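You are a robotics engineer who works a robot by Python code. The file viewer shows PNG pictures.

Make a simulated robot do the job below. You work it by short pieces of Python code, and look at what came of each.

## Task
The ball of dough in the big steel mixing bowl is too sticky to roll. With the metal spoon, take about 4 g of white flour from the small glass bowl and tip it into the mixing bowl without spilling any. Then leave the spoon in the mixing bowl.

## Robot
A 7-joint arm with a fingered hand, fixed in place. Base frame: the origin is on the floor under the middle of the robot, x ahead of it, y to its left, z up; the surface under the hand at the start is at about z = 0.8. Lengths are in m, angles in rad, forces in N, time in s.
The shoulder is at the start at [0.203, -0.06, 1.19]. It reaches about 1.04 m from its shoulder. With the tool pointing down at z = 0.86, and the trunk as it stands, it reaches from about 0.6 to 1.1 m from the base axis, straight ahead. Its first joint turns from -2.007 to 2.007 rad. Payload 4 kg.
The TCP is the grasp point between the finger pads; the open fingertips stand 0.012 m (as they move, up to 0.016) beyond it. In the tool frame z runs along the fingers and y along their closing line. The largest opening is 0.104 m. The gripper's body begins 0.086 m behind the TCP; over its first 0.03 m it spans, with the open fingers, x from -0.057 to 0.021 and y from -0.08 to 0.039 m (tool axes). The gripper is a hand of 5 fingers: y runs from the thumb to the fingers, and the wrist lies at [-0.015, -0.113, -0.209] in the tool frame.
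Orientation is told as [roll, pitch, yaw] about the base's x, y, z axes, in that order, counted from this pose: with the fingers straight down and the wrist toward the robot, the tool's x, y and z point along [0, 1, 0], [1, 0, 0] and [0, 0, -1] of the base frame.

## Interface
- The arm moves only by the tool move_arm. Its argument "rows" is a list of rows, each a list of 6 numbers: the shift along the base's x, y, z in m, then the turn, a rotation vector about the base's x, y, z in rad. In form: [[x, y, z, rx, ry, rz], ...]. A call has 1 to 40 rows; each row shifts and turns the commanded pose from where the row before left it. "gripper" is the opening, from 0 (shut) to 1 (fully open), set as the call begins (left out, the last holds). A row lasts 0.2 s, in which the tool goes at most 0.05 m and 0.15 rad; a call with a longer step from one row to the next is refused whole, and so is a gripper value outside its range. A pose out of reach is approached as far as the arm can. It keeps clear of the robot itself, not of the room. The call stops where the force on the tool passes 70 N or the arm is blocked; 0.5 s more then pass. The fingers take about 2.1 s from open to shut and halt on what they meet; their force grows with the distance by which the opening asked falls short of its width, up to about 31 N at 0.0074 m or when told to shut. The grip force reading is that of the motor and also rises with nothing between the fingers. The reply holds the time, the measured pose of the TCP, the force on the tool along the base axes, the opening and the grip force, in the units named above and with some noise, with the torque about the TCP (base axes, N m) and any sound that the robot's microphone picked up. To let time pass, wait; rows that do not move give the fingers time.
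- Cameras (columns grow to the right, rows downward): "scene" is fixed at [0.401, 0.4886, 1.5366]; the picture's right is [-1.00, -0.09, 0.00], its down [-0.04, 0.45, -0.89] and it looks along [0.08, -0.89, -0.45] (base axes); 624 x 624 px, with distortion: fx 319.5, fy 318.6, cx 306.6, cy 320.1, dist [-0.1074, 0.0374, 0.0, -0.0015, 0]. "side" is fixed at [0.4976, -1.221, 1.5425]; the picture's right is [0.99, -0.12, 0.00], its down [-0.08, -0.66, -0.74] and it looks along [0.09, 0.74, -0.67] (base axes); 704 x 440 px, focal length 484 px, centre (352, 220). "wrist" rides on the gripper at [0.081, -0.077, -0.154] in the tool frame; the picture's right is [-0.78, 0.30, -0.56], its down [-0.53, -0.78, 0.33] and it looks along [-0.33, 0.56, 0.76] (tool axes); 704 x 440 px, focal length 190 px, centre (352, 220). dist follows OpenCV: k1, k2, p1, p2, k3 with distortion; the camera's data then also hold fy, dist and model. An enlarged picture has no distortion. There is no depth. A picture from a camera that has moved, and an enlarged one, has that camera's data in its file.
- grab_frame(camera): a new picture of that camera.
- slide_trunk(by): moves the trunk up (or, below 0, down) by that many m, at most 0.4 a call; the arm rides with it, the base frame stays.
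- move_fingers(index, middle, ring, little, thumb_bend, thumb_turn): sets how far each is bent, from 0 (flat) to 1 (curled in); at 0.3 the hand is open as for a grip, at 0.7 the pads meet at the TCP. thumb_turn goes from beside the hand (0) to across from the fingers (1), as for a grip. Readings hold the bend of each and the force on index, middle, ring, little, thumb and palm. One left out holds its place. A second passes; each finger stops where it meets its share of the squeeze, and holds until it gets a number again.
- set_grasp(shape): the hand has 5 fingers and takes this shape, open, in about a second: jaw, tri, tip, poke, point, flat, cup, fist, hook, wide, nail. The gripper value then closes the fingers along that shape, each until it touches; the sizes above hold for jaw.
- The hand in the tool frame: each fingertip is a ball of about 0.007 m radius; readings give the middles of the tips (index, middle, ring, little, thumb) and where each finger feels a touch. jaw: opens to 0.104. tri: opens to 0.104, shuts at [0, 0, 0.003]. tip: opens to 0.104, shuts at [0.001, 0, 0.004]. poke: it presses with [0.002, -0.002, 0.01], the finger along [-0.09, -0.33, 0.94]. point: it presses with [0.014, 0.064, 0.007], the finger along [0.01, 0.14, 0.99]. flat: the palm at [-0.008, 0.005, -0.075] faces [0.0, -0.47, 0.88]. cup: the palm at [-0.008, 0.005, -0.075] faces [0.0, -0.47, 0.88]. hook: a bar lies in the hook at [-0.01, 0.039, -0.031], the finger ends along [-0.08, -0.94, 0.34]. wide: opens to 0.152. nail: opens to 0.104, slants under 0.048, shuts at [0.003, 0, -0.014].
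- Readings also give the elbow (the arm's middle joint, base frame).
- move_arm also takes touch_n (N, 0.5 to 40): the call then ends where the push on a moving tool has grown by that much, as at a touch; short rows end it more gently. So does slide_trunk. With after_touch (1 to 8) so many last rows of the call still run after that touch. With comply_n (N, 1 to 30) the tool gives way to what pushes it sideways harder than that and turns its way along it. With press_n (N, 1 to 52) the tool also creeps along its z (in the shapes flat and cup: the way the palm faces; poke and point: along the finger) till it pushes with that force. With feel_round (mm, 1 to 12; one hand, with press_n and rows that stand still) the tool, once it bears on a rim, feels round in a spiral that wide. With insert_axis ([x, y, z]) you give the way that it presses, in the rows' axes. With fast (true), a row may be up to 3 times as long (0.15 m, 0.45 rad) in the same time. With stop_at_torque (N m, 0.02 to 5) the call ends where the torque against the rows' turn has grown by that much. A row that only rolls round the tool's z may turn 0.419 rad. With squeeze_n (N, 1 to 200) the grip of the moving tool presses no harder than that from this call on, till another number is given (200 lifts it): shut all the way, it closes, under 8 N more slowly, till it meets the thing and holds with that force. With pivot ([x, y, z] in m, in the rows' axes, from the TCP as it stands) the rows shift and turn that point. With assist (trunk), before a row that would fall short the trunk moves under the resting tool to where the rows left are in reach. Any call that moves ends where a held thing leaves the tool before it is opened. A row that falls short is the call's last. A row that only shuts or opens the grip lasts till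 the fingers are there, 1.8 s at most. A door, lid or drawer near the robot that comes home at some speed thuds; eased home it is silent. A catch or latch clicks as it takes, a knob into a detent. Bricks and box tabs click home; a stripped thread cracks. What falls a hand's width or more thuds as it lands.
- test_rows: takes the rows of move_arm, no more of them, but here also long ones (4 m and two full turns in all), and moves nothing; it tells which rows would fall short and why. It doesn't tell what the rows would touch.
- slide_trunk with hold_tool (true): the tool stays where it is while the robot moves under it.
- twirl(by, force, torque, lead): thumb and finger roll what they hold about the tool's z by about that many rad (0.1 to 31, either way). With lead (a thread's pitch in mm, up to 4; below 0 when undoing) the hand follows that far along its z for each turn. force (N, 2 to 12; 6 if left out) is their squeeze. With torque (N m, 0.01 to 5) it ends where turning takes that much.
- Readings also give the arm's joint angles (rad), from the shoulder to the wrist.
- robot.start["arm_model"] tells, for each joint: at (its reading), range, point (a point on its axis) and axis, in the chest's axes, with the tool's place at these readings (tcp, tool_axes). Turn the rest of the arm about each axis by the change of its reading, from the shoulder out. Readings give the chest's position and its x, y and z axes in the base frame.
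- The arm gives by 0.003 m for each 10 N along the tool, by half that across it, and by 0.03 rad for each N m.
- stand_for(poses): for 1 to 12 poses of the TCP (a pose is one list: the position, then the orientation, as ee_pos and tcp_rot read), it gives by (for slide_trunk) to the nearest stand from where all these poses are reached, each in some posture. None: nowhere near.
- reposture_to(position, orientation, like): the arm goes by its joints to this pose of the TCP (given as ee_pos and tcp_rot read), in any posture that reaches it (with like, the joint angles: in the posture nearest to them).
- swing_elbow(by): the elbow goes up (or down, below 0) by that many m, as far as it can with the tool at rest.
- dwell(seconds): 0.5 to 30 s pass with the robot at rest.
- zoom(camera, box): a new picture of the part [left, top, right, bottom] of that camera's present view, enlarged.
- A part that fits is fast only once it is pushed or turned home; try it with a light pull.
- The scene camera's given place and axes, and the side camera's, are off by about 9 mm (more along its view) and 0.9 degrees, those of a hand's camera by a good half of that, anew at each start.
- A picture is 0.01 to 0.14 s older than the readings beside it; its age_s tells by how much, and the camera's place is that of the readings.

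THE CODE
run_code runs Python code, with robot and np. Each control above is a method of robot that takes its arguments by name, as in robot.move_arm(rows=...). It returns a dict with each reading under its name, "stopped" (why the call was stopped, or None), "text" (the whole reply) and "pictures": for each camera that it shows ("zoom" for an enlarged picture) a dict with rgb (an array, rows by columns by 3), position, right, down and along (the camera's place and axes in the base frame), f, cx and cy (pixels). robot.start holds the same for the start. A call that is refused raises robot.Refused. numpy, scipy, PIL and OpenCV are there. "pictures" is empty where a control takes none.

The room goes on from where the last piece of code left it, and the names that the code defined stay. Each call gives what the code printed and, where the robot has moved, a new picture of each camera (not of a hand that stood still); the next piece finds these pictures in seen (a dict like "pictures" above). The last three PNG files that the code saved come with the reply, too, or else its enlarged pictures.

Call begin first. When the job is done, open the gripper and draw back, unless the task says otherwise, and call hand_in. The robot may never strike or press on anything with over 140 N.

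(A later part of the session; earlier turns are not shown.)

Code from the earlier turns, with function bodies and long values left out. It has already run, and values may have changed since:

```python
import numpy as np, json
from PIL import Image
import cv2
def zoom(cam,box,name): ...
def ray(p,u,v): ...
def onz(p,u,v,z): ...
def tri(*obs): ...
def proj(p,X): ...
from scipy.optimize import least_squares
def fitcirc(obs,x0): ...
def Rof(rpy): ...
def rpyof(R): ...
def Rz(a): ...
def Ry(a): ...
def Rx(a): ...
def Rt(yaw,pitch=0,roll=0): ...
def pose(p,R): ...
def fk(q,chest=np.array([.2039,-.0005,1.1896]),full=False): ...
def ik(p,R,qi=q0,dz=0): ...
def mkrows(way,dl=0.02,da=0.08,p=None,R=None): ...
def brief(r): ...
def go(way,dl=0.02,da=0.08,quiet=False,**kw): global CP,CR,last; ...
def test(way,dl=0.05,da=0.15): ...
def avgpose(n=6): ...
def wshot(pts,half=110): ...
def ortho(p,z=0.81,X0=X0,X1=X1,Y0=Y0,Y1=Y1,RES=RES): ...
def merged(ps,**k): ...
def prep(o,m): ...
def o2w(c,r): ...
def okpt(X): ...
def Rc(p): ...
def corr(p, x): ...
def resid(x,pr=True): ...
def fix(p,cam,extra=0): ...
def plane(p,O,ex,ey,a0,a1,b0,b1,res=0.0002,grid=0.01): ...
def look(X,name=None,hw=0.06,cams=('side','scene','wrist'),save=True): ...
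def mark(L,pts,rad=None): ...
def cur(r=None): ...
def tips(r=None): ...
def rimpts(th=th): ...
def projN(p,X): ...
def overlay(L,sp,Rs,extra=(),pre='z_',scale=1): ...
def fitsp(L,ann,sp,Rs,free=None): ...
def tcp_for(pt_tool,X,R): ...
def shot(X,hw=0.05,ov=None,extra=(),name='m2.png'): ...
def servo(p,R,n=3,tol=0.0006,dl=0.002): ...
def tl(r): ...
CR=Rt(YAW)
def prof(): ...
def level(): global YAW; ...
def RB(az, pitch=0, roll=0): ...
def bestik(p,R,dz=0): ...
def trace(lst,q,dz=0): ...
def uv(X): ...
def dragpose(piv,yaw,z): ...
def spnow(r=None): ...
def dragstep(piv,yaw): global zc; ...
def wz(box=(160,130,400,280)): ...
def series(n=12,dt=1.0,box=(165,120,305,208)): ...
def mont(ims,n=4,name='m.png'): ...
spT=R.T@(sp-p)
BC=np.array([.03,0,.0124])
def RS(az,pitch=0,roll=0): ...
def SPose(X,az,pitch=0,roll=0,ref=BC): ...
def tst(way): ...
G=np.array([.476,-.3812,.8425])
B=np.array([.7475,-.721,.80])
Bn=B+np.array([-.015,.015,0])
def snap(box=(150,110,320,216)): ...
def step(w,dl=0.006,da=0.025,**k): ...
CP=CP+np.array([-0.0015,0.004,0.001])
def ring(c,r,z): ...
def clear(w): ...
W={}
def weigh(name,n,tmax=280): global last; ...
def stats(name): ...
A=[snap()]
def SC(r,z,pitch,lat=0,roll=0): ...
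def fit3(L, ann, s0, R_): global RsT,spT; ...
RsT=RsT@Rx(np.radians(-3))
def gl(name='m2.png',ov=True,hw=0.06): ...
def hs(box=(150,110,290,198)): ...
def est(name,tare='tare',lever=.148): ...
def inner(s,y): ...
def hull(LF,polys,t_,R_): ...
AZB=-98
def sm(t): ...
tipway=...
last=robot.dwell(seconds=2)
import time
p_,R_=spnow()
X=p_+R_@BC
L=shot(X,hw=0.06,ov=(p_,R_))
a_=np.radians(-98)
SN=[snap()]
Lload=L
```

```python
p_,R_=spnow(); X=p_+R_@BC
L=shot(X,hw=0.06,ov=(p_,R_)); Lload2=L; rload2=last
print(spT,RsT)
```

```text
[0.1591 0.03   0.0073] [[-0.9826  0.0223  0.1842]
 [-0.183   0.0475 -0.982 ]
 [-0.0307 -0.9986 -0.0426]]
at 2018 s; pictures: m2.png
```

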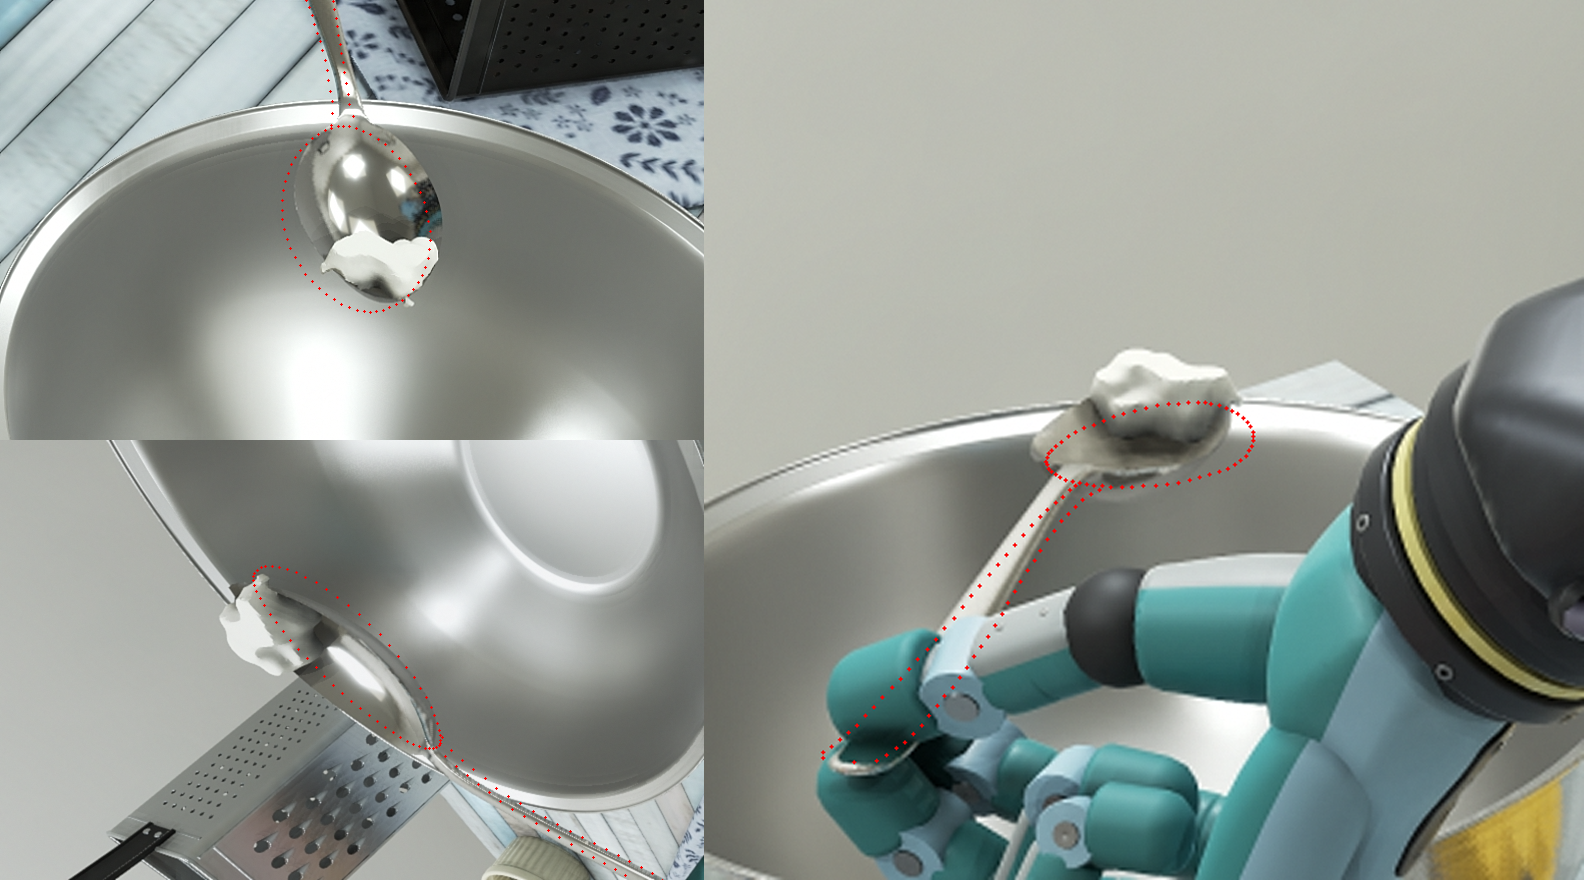

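```python
k_=L['scene']['rgb'].shape[0]/880
S_=lambda P:[((u-704)*k_,v*k_) for u,v in P]; W_=lambda P:[(u,v-440) for u,v in P]
old=(spT.copy(),RsT.copy())
ann={'side':{'rim':np.array([(294,195),(300,160),(320,130),(395,135),(425,167),(442,215),(303,237),(322,265),(385,302)],float),'neck':np.array([355,118.])},
 'scene':{'rim':np.array(S_([(1031,448),(1045,425),(1075,403),(1110,471),(1160,468),(1205,451),(1228,425)])),'end':np.array(S_([(845,772)])[0])},
 'wrist':{'rim':np.array(W_([(330,703),(380,730),(415,745),(300,678),(345,622),(400,668),(425,708)]),float),'neck':np.array(W_([(432,745)])[0],float)}}
t_,Rr=fit3(L,ann,None,R_)
o=overlay(L,t_,Rr,pre=None)
Image.fromarray(np.hstack([np.vstack([o['side'],o['wrist']]),cv2.resize(o['scene'],(880,880),interpolation=cv2.INTER_CUBIC)])).save('m2.png')
print(spT,RsT, 'CoM lever',np.linalg.norm((t_+Rr@[.07,0,.006]-cur()[0])[:2]))
seat_load=(spT.copy(),RsT.copy())
POSEW=(CP.copy(),CR.copy())
def azf(pt): return AZB+(-110-AZB)*np.clip((pt-70)/23,0,1)
tip2=[SPose(Bn+[dx,0,z],azf(pt),pt) for dx,z,pt in ((0,.130,18),(0,.105,30),(0,.085,43),(0,.071,56),(0,.063,68),(.002,.062,78),(.004,.062,86),(.006,.063,94),(.008,.065,102),(.010,.067,110))]
for w in tip2: print(clear(w))
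print(test(tip2))
```

```text
rms 1.05 dx [-0.0016  0.0008 -0.0001] az,pitch,roll [-96.3   6.7  -0.4] tip tool [0.1617 0.0133 0.0106] tip r,lat,z [ 0.4271 -0.0684  0.9556]
[0.1598 0.0259 0.0112] [[-0.9874  0.0493  0.1502]
 [-0.1473  0.0571 -0.9874]
 [-0.0572 -0.9972 -0.0492]] CoM lever 0.09229908138498646
{'hs': 19, 'hg': 154, 'ho': 121, 'hz': np.float64(0.911), 'han_s': 51, 'bowl_s': 77, 'han_g': 291, 'bowl_g': 346}
{'hs': 20, 'hg': 164, 'ho': 121, 'hz': np.float64(0.91), 'han_s': 47, 'bowl_s': 69, 'han_g': 296, 'bowl_g': 343}
{'hs': 20, 'hg': 183, 'ho': 114, 'hz': np.float64(0.916), 'han_s': 51, 'bowl_s': 61, 'han_g': 308, 'bowl_g': 343}
{'hs': 25, 'hg': 205, 'ho': 98, 'hz': np.float64(0.926), 'han_s': 59, 'bowl_s': 43, 'han_g': 322, 'bowl_g': 344}
{'hs': 37, 'hg': 225, 'ho': 85, 'hz': np.float64(0.937), 'han_s': 71, 'bowl_s': 31, 'han_g': 338, 'bowl_g': 345}
{'hs': 51, 'hg': 238, 'ho': 76, 'hz': np.float64(0.926), 'han_s': 78, 'bowl_s': 29, 'han_g': 354, 'bowl_g': 346}
{'hs': 47, 'hg': 248, 'ho': 66, 'hz': np.float64(0.916), 'han_s': 82, 'bowl_s': 28, 'han_g': 362, 'bowl_g': 347}
{'hs': 45, 'hg': 259, 'ho': 56, 'hz': np.float64(0.906), 'han_s': 85, 'bowl_s': 29, 'han_g': 365, 'bowl_g': 347}
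{'hs': 42, 'hg': 271, 'ho': 50, 'hz': np.float64(0.895), 'han_s': 88, 'bowl_s': 31, 'han_g': 369, 'bowl_g': 348}
{'hs': 41, 'hg': 284, 'ho': 41, 'hz': np.float64(0.882), 'han_s': 91, 'bowl_s': 34, 'han_g': 372, 'bowl_g': 349}
every row is in reach
fingertips at the last pose, as now bent (base frame): [[0.731, -0.725, 0.986], [0.731, -0.729, 1.004], [0.663, -0.719, 1.021], [0.658, -0.722, 1.032], [0.728, -0.735, 0.993]]
None
at 2018 s; pictures: scene, wrist, side, m2.png
```

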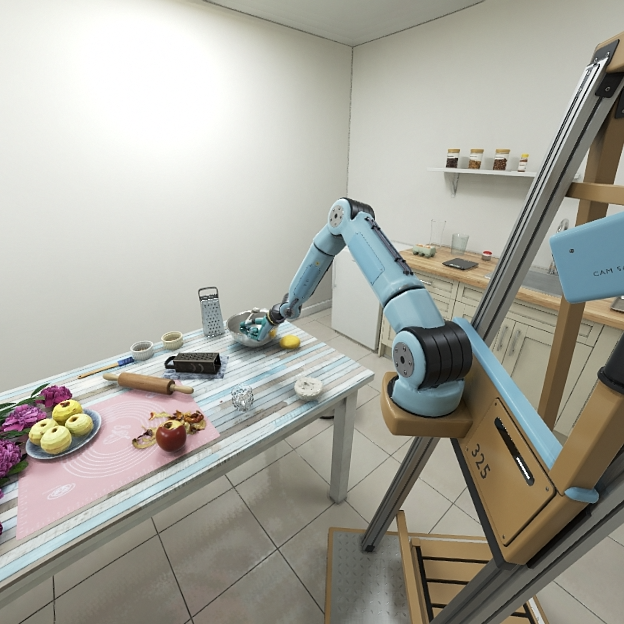

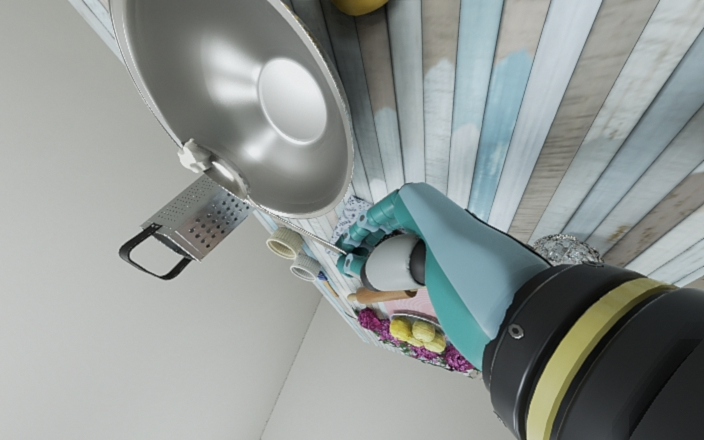

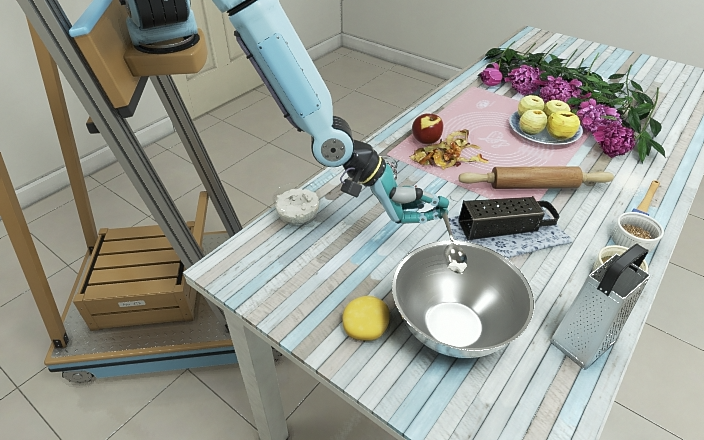

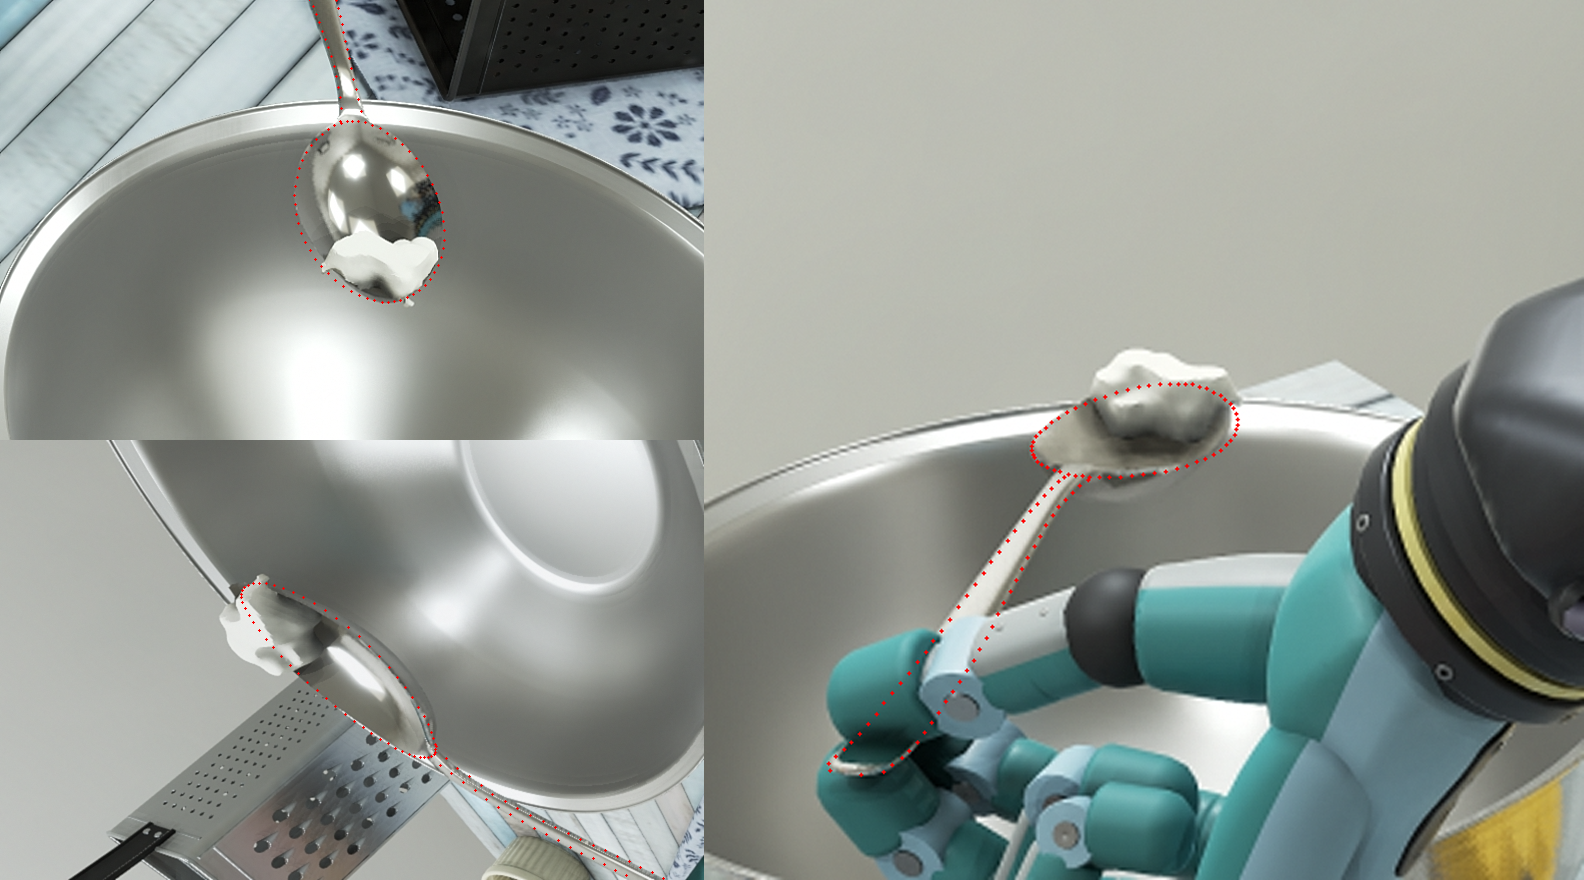

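```python
r=go(tip2[:8],dl=0.003,da=0.02)
robot.dwell(seconds=2)
p_,R_=spnow(); X=p_+R_@BC
L=shot(X-[0,0,.02],hw=0.07,ov=(p_,R_))
```

```text
t 2036.3 pos [0.7364, -0.6927, 0.994] rot [-1.515, 0.108, 1.282] F [-0.4, 0.4, -0.2] T [0.0, -0.01, 0.02] w 0.0 ff [6.4, 4.1, 0.0, 0.0, 10.6, 0.1] stopped None
   > touch: [[0.0089, -0.0008, 0.0025], [-0.0091, -0.0007, 0.0028], -, -, [0.0005, -0.0038, 0.002]]
   > joints allow a turn about the tool's z of: [0.873, -1.396]
  err [-0.0025  0.0067 -0.0015] [ 0.01  -0.003  0.003] q [1.281, 1.391, 0.323, 0.876, 1.23, 1.307, 2.445]
at 2038 s; pictures: scene, wrist, side, m2.png
```

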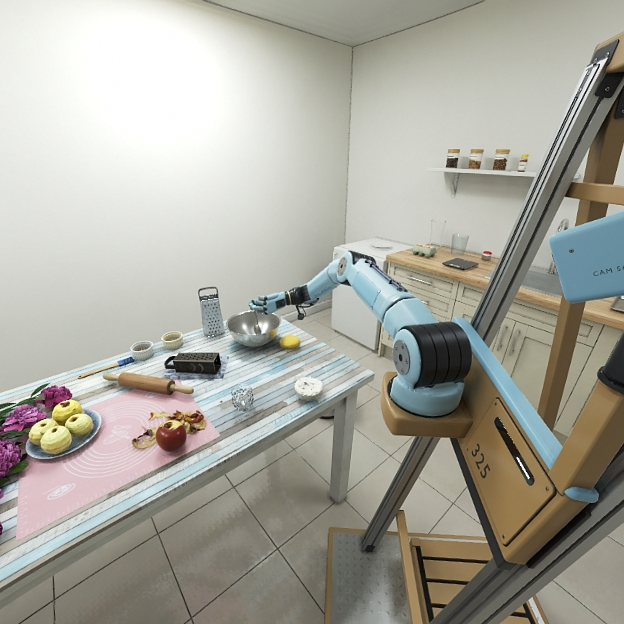

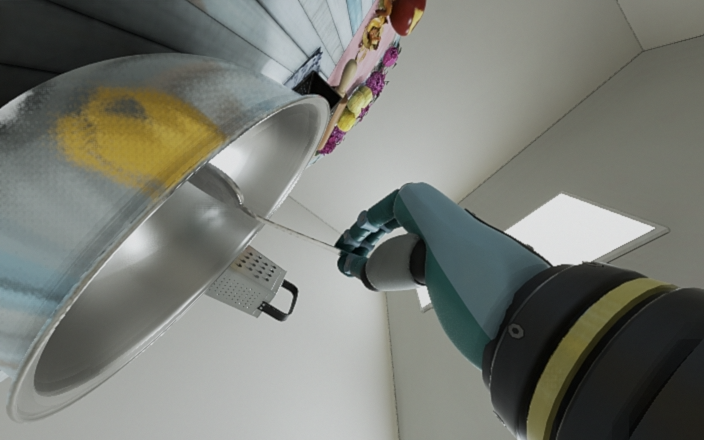

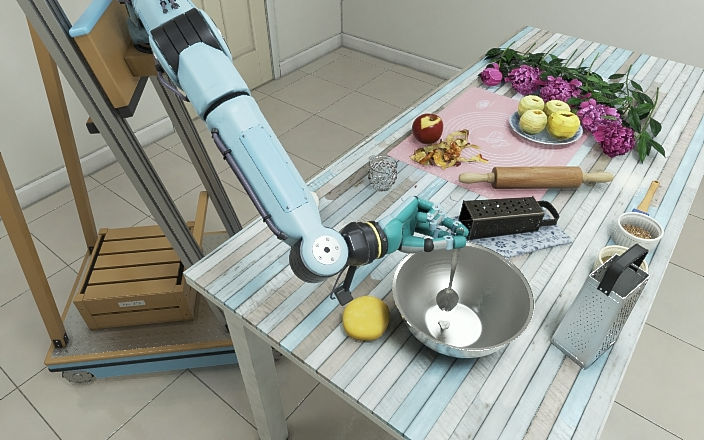

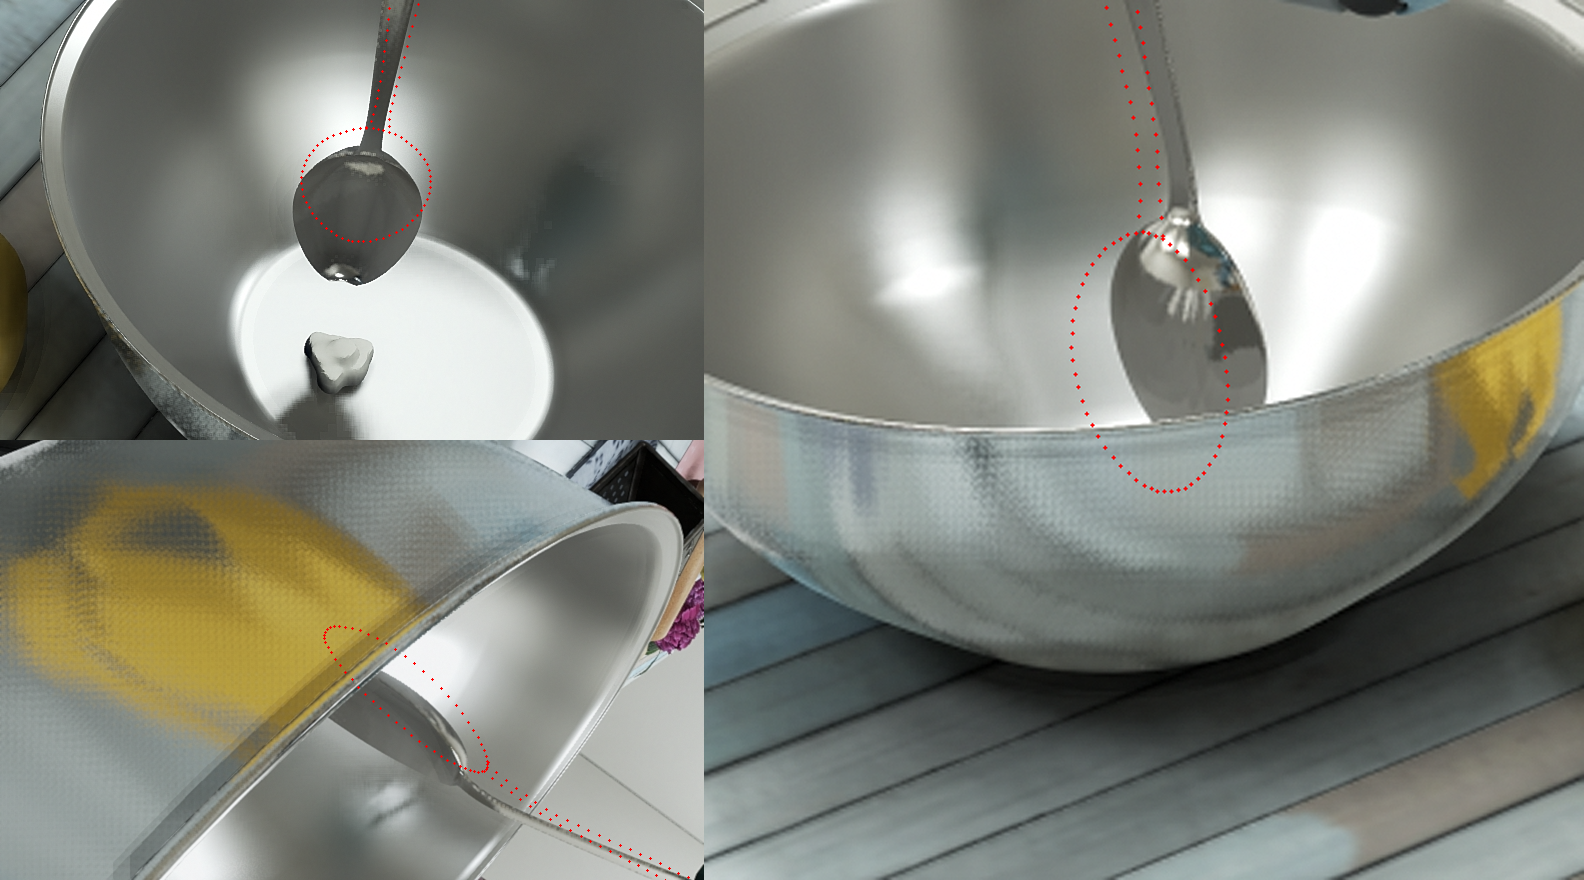

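```python
XL=plane(L['side'],(340,365),0.808) if True else None
print(XL)
A=look(XL,hw=0.022,cams=('side',),save=False)['side']; 
Bq=look(plane(L['side'],(350,270),0.835),hw=0.022,cams=('side',),save=False)['side']
print('mm/px',((XL-A['position'])@A['along'])/A['f']*1e3)
Image.fromarray(np.hstack([A['rgb'],Bq['rgb']])).save('m2.png')
```

```text
Traceback (most recent call last):
  File "code93", line 1, in <module>
    XL=plane(L['side'],(340,365),0.808) if True else None
       ~~~~~^^^^^^^^^^^^^^^^^^^^^^^^^^^
TypeError: plane() missing 5 required positional arguments: 'ey', 'a0', 'a1', 'b0', and 'b1'
at 2038 s; pictures: none, as the robot has not moved
```

```python
def hitz(p,uv,z):
    d=p['along']+p['right']*(uv[0]-p['cx'])/p['f']+p['down']*(uv[1]-p['cy'])/p['f']
    return p['position']+d*(z-p['position'][2])/d[2]
XL=hitz(L['side'],(340,365),0.808)
print(XL, XL-B)
A=look(XL,hw=0.022,cams=('side',),save=False)['side']; 
Bq=look(hitz(L['side'],(350,270),0.835),hw=0.022,cams=('side',),save=False)['side']
print('mm/px',((XL-A['position'])@A['along'])/A['f']*1e3)
Image.fromarray(np.hstack([A['rgb'],Bq['rgb']])).save('m2.png')
```

```text
[ 0.7274 -0.7274  0.808 ] [-0.0201 -0.0064  0.008 ]
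mm/px 0.11397860621365365
at 2038 s; pictures: m2.png
```

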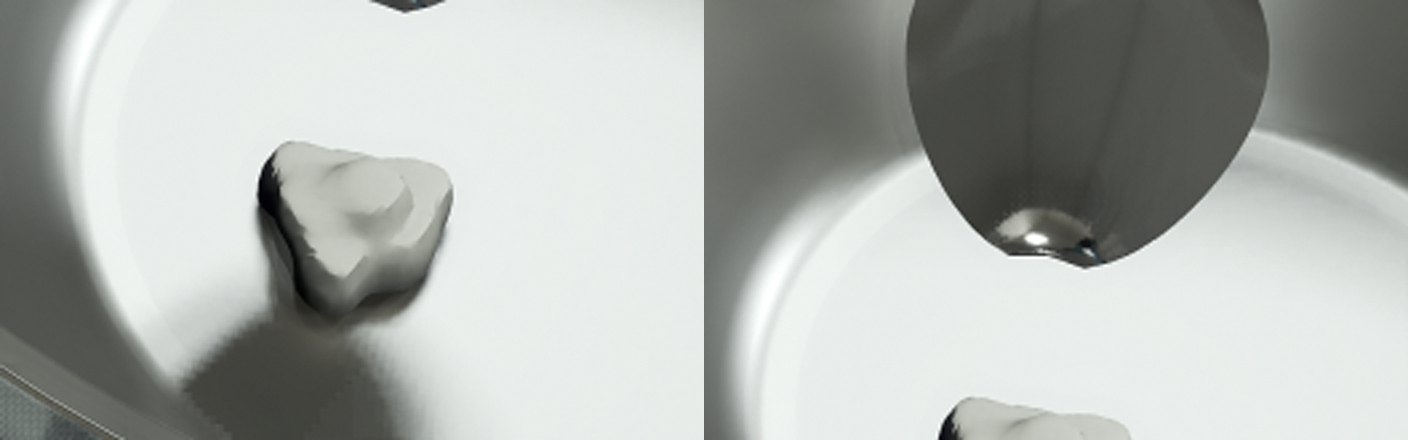

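```python
r=go(tip2[:7][::-1]+[POSEW],dl=0.004,da=0.025)
robot.dwell(seconds=2)
p_,R_=spnow(); X=p_+R_@BC
L=shot(X,hw=0.06,ov=(p_,R_)); Ltare=L
A2=look(XL,hw=0.025,cams=('side','wrist'),save=False)
for k,v in A2.items(): print(k,((XL-v['position'])@v['along'])/v['f']*1e3, (XL-v['position'])/np.linalg.norm(XL-v['position']))
Image.fromarray(np.hstack([A2['side']['rgb'],A2['wrist']['rgb']])).save('m1.png')
```

```text
t 2053.0 pos [0.7449, -0.5686, 0.9563] rot [1.005, 1.481, -2.303] F [0.3, 0.5, -0.5] T [0.03, 0.02, -0.01] w 0.0 ff [7.6, 4.2, 0.0, 0.0, 11.5, 0.0] stopped None
   > touch: [[0.0088, -0.0001, 0.0032], [-0.0079, -0.0019, 0.0027], -, -, [-0.0006, -0.0033, 0.0017]]
   > joints allow a turn about the tool's z of: [0.0, -0.698]
  err [-0.0038  0.0058 -0.002 ] [ 0.01   0.001 -0.003] q [1.178, 1.004, 0.36, 1.738, 2.124, 0.377, 0.14]
side 0.11397860621365365 [ 0.2549  0.5434 -0.7998]
wrist 0.11419671864597485 [ 0.4756 -0.3722 -0.797 ]
at 2055 s; pictures: scene, wrist, side, m2.png, m1.png
```

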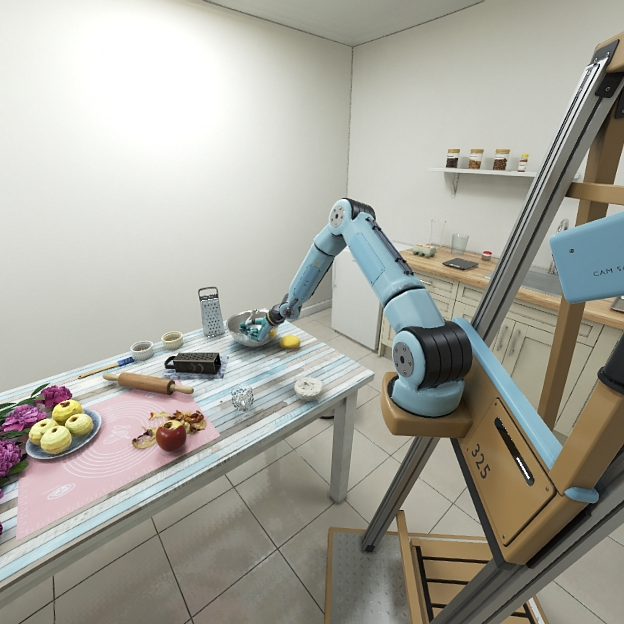

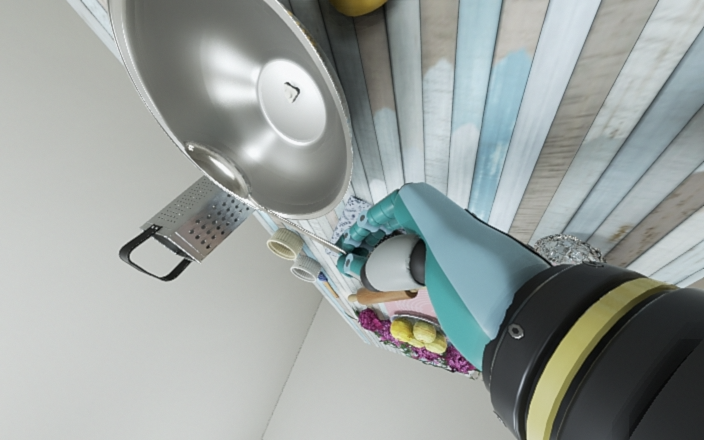

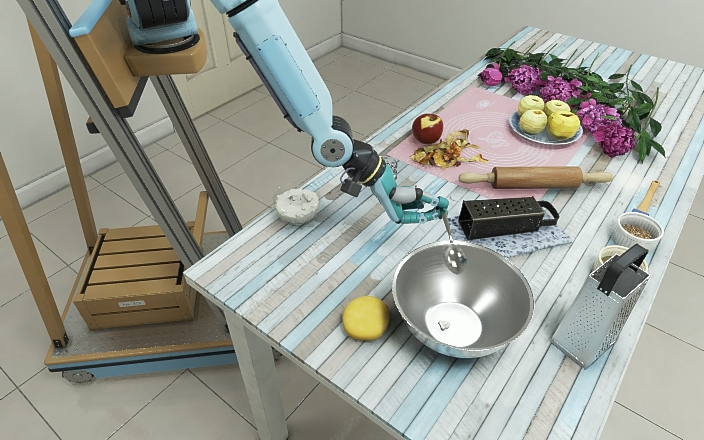

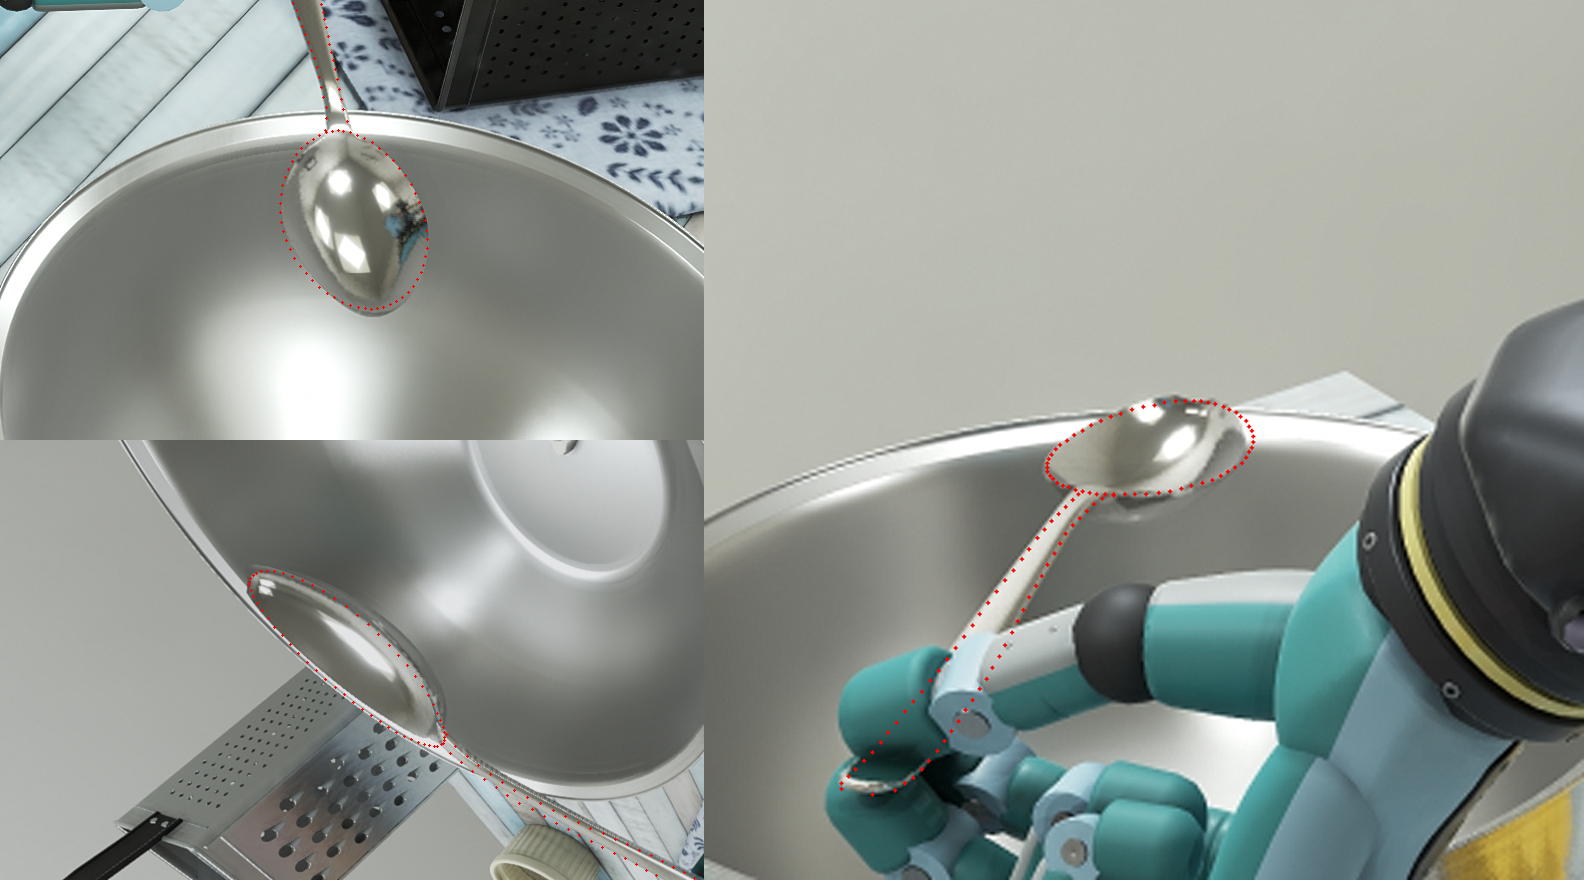

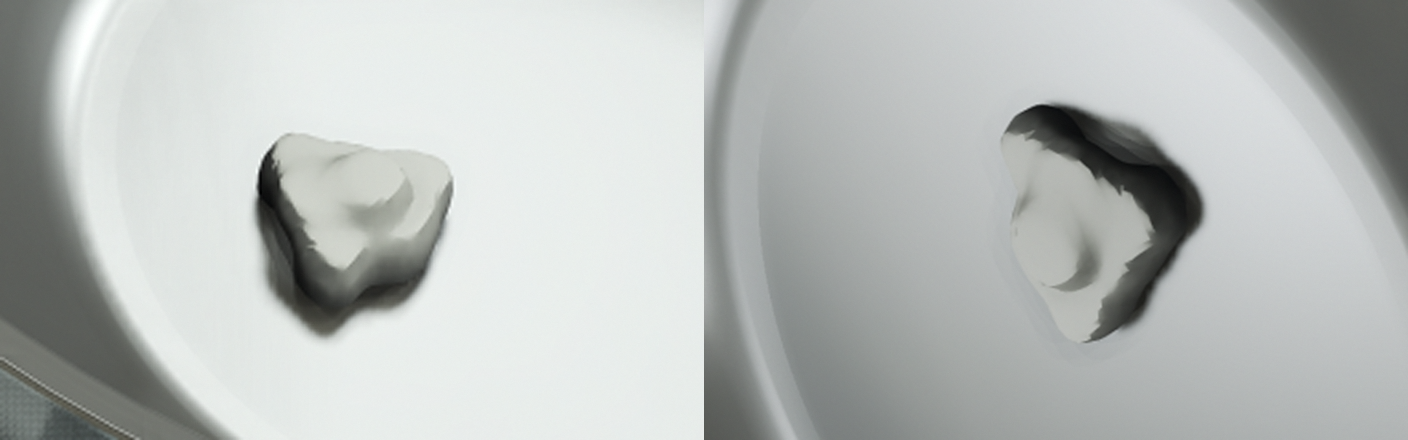

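```python
SN.append(snap())
weigh('tare3',800,tmax=550)
SN.append(snap()); brief(last)
W['loadB']=W['load3']+W['load4']
est('loadB','tare3',.148)
Image.fromarray(np.hstack(SN[-4:])).save('m1.png')
```

```text
tare3 723 Fz -0.4473 +- 0.0085 T 0.04103 +- 0.00075 Fxy [ 0.0113 -0.006 ] Txyz [ 0.0408 -0.0044  0.0003] ff [7.3 3.  9.9]
  blocks F [-0.4766 -0.4412 -0.4523 -0.406  -0.4393 -0.4645] T [0.0406 0.0426 0.0408 0.0414 0.04   0.0411] thumb [10.5 10.   9.7  9.8  9.5  9.4]
t 2423.7 pos [0.745, -0.5685, 0.9565] rot [1.007, 1.479, -2.303] F [0.19, -0.03, -0.39] T [0.06, -0.01, -0.04] w 0.0 ff [7.3, 3.0, 0.0, 0.1, 9.9, 0.0] stopped None
   > touch: [[0.0087, -0.0012, 0.004], [-0.0073, -0.0017, 0.0018], -, -, [0.0002, -0.0031, 0.0015]]
force 0.95+-1.06  torque 5.36+-0.63  both 4.20+-0.54 g
at 2424 s; pictures: scene, wrist, side, m1.png
```

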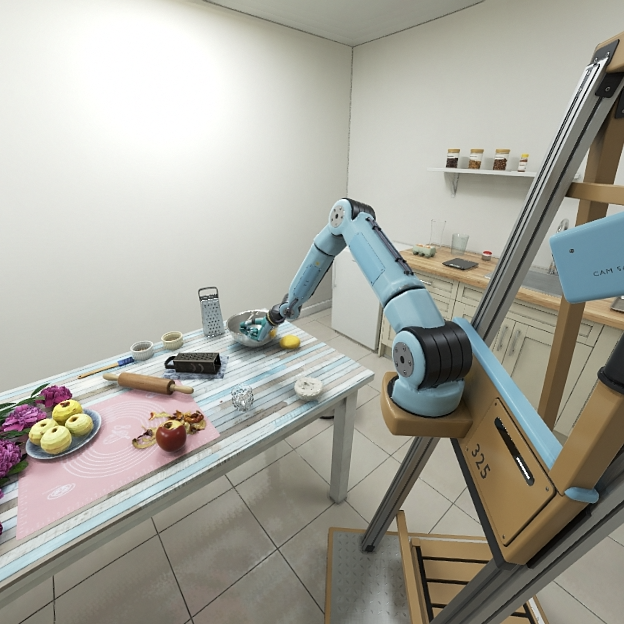

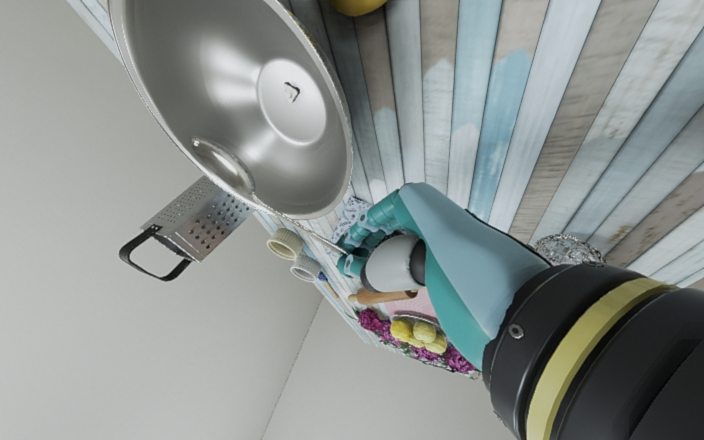

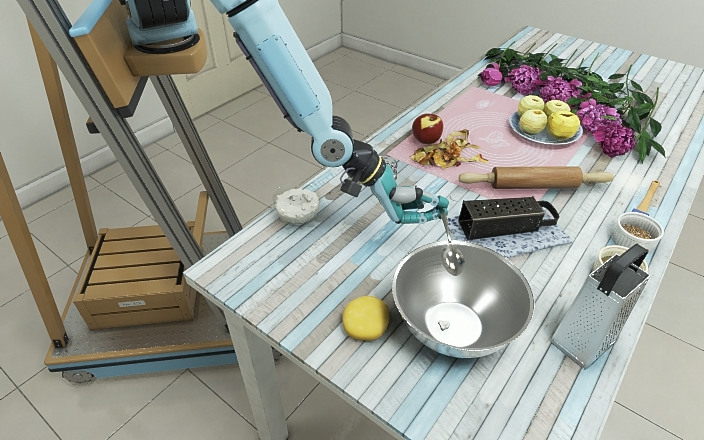

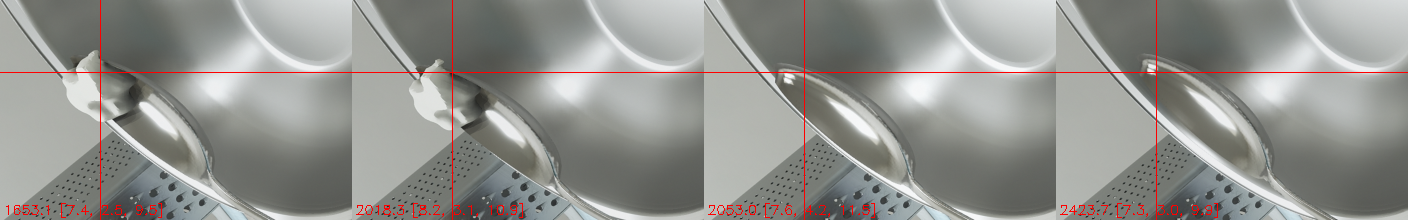

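```python
A3=look(B+[0,0,.05],hw=0.12,cams=('side','wrist'),save=False)
A4=look(B+[0,0,.005],hw=0.05,cams=('side','wrist'),save=False)
Image.fromarray(np.vstack([np.hstack([A3['side']['rgb'],A3['wrist']['rgb']]),np.hstack([A4['side']['rgb'],A4['wrist']['rgb']])])).save('m1.png')
A2=look(XL,hw=0.016,cams=('side','wrist'),save=False)
for k,v in A2.items(): print(k,((XL-v['position'])@v['along'])/v['f']*1e3)
Image.fromarray(np.hstack([A2['side']['rgb'],A2['wrist']['rgb']])).save('m2.png')
A5=look(np.array([G[0],G[1],.84]),hw=0.05,cams=('side','scene'),save=False)
Image.fromarray(np.hstack([cv2.resize(A5['side']['rgb'],(998,624),interpolation=cv2.INTER_CUBIC),A5['scene']['rgb']])).save('m3.png')
```

```text
side 0.11397860621365365
wrist 0.07851120031159088
at 2424 s; pictures: m1.png, m2.png, m3.png
```

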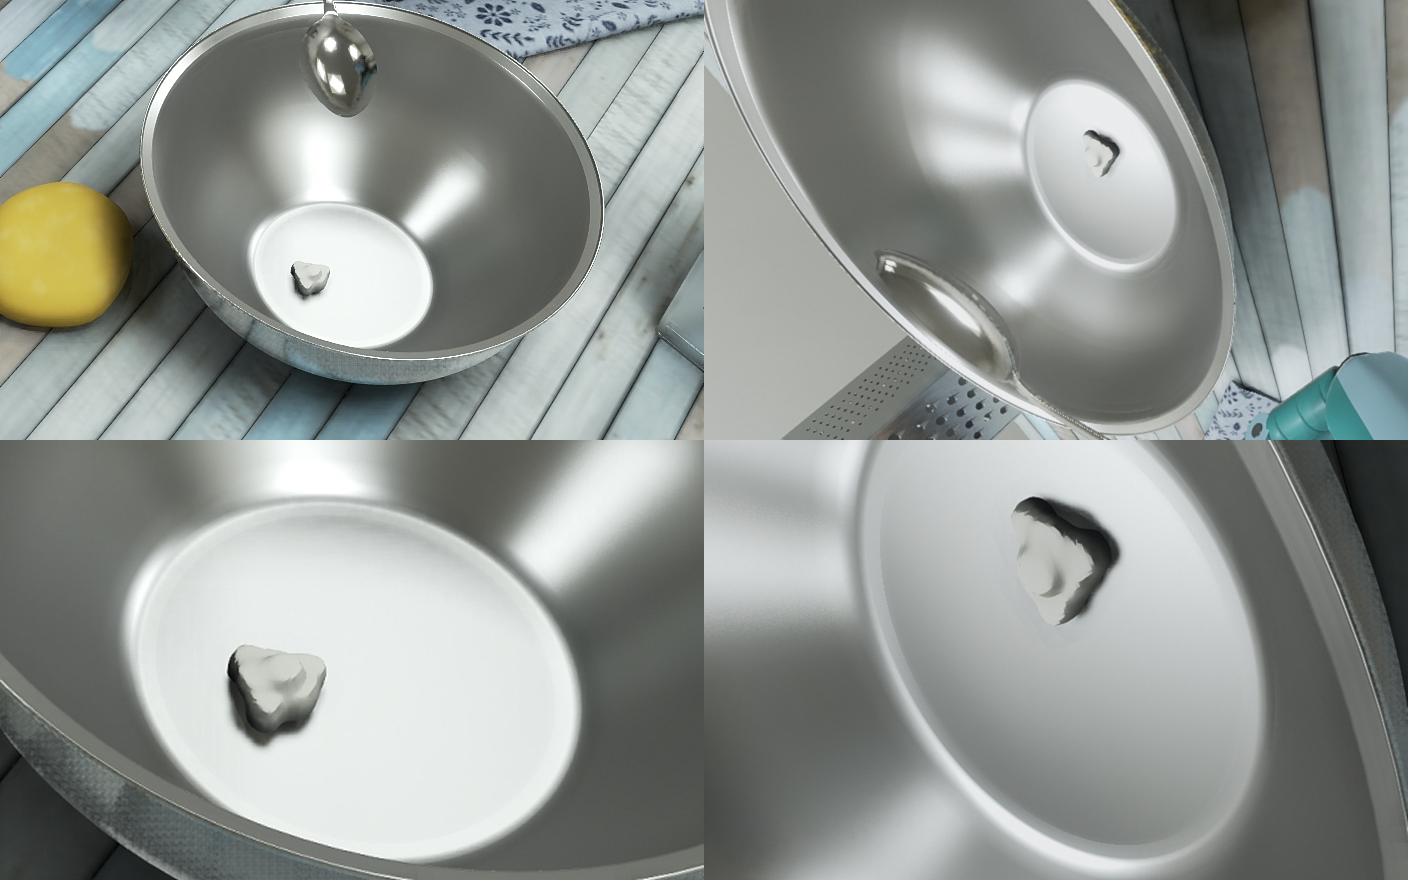

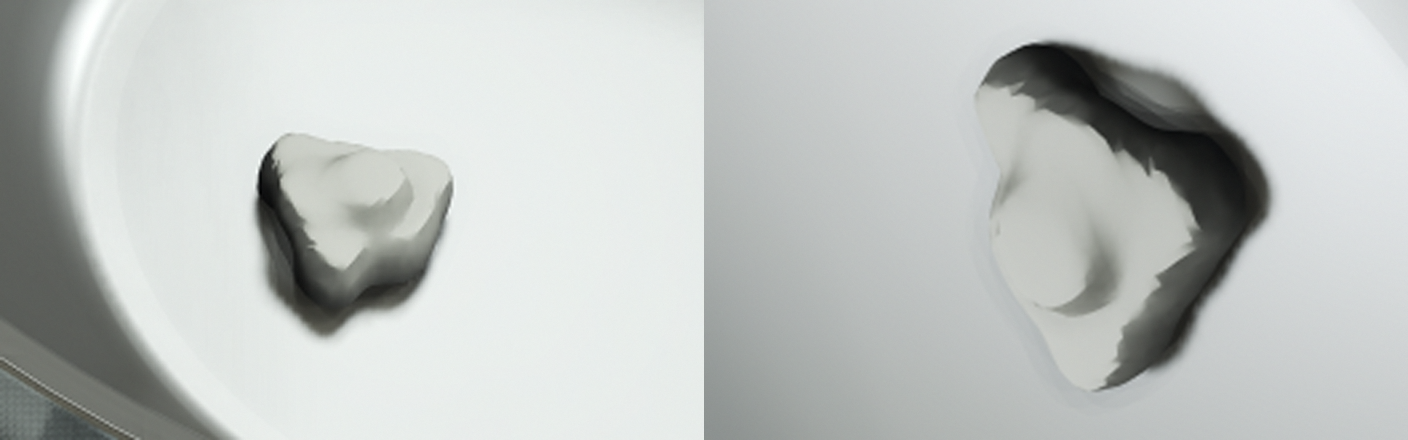

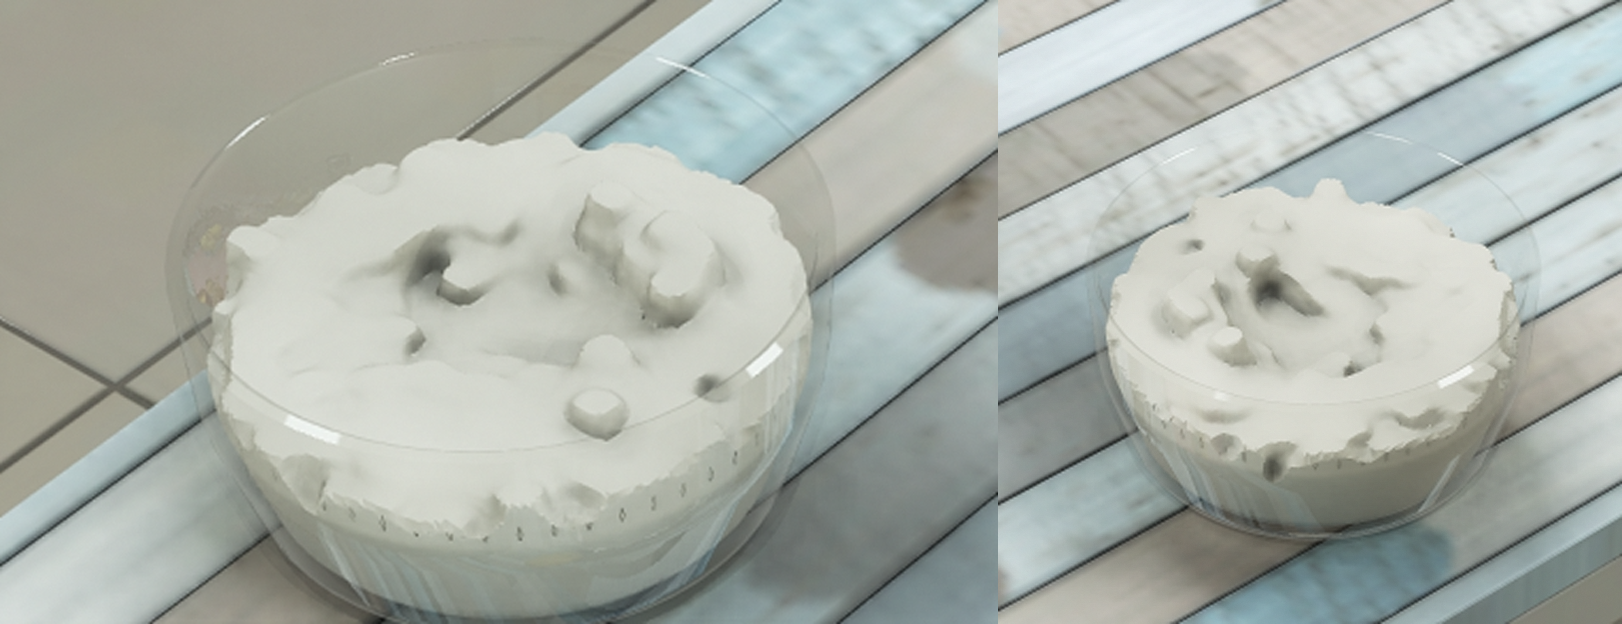

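```python
def rayd(p,uv):
    d=p['along']+p['right']*(uv[0]-p['cx'])/p['f']+p['down']*(uv[1]-p['cy'])/p['f'];return d/np.linalg.norm(d)
def tri2(obs):
    A_=np.zeros((3,3));b_=np.zeros(3)
    for p,uv in obs:
        d=rayd(p,uv);M=np.eye(3)-np.outer(d,d);A_+=M;b_+=M@p['position']
    X=np.linalg.solve(A_,b_);return X,[np.linalg.norm(np.cross(X-p['position'],rayd(p,uv)))*1e3 for p,uv in obs]
# floor circle in both views
def circ(p,pts,z):
    P=np.array([hitz(p,q,z)[:2] for q in pts]);s=least_squares(lambda x:np.linalg.norm(P-x[:2],axis=1)-x[2],[B[0],B[1],.045]);return s.x.round(4),np.std(s.fun).round(5)
for z in (.80,.803,.806,.81):
    print(z,circ(A4['side'],[(138,200),(200,88),(330,58),(470,100),(560,190),(580,270),(540,365),(420,420),(200,345)],z),circ(A4['wrist'],[(158,80),(200,260),(290,380),(400,425),(510,370),(562,230),(520,90),(470,10)],z))
for nm,a,b in (('bump',(372,178),(1042-704,255)),('c1',(292,145),(1190-704,235)),('c2',(435,175),(1090-704,375)),('c3',(340,260),(995-704,100))):
    print(nm,tri2([(A2['side'],a),(A2['wrist'],b)]))
def crop(im,box,s=3): return cv2.resize(im[box[1]:box[3],box[0]:box[2]],None,fx=s,fy=s,interpolation=cv2.INTER_CUBIC)
rows=[]
for LL in (Lload,Lload2):
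    rows.append(np.hstack([crop(LL['side']['rgb'],(280,190,460,330)),crop(LL['wrist']['rgb'],(200,100,380,240)),crop(LL['scene']['rgb'],(240,230,420,370))]))
Image.fromarray(np.vstack(rows)).save('m1.png')
for k,v in Lload.items(): print(k,((X-v['position'])@v['along'])/v['f']*1e3/3)
```

```text
0.8 (array([ 0.749 , -0.7189,  0.0502]), np.float64(0.00038)) (array([ 0.7471, -0.7243,  0.0516]), np.float64(0.00223))
0.803 (array([ 0.748 , -0.7209,  0.05  ]), np.float64(0.00038)) (array([ 0.7451, -0.723 ,  0.0509]), np.float64(0.00221))
0.806 (array([ 0.747 , -0.723 ,  0.0498]), np.float64(0.00038)) (array([ 0.7432, -0.7217,  0.0503]), np.float64(0.00218))
0.81 (array([ 0.7456, -0.7257,  0.0495]), np.float64(0.00037)) (array([ 0.7405, -0.7199,  0.0494]), np.float64(0.00214))
bump (array([ 0.7279, -0.7257,  0.814 ]), [np.float64(0.8439422742452448), np.float64(0.8439422742452445)])
c1 (array([ 0.7217, -0.7168,  0.8094]), [np.float64(0.5774143086419352), np.float64(0.5774143086421724)])
c2 (array([ 0.7371, -0.7225,  0.8088]), [np.float64(0.5868635114668004), np.float64(0.5868635114669416)])
c3 (array([ 0.7223, -0.7334,  0.8098]), [np.float64(1.1534313653858923), np.float64(1.1534313653858463)])
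side 0.09112593434953063
scene 0.09775443356785969
wrist 0.09144247052806535
at 2424 s; pictures: m1.png
```

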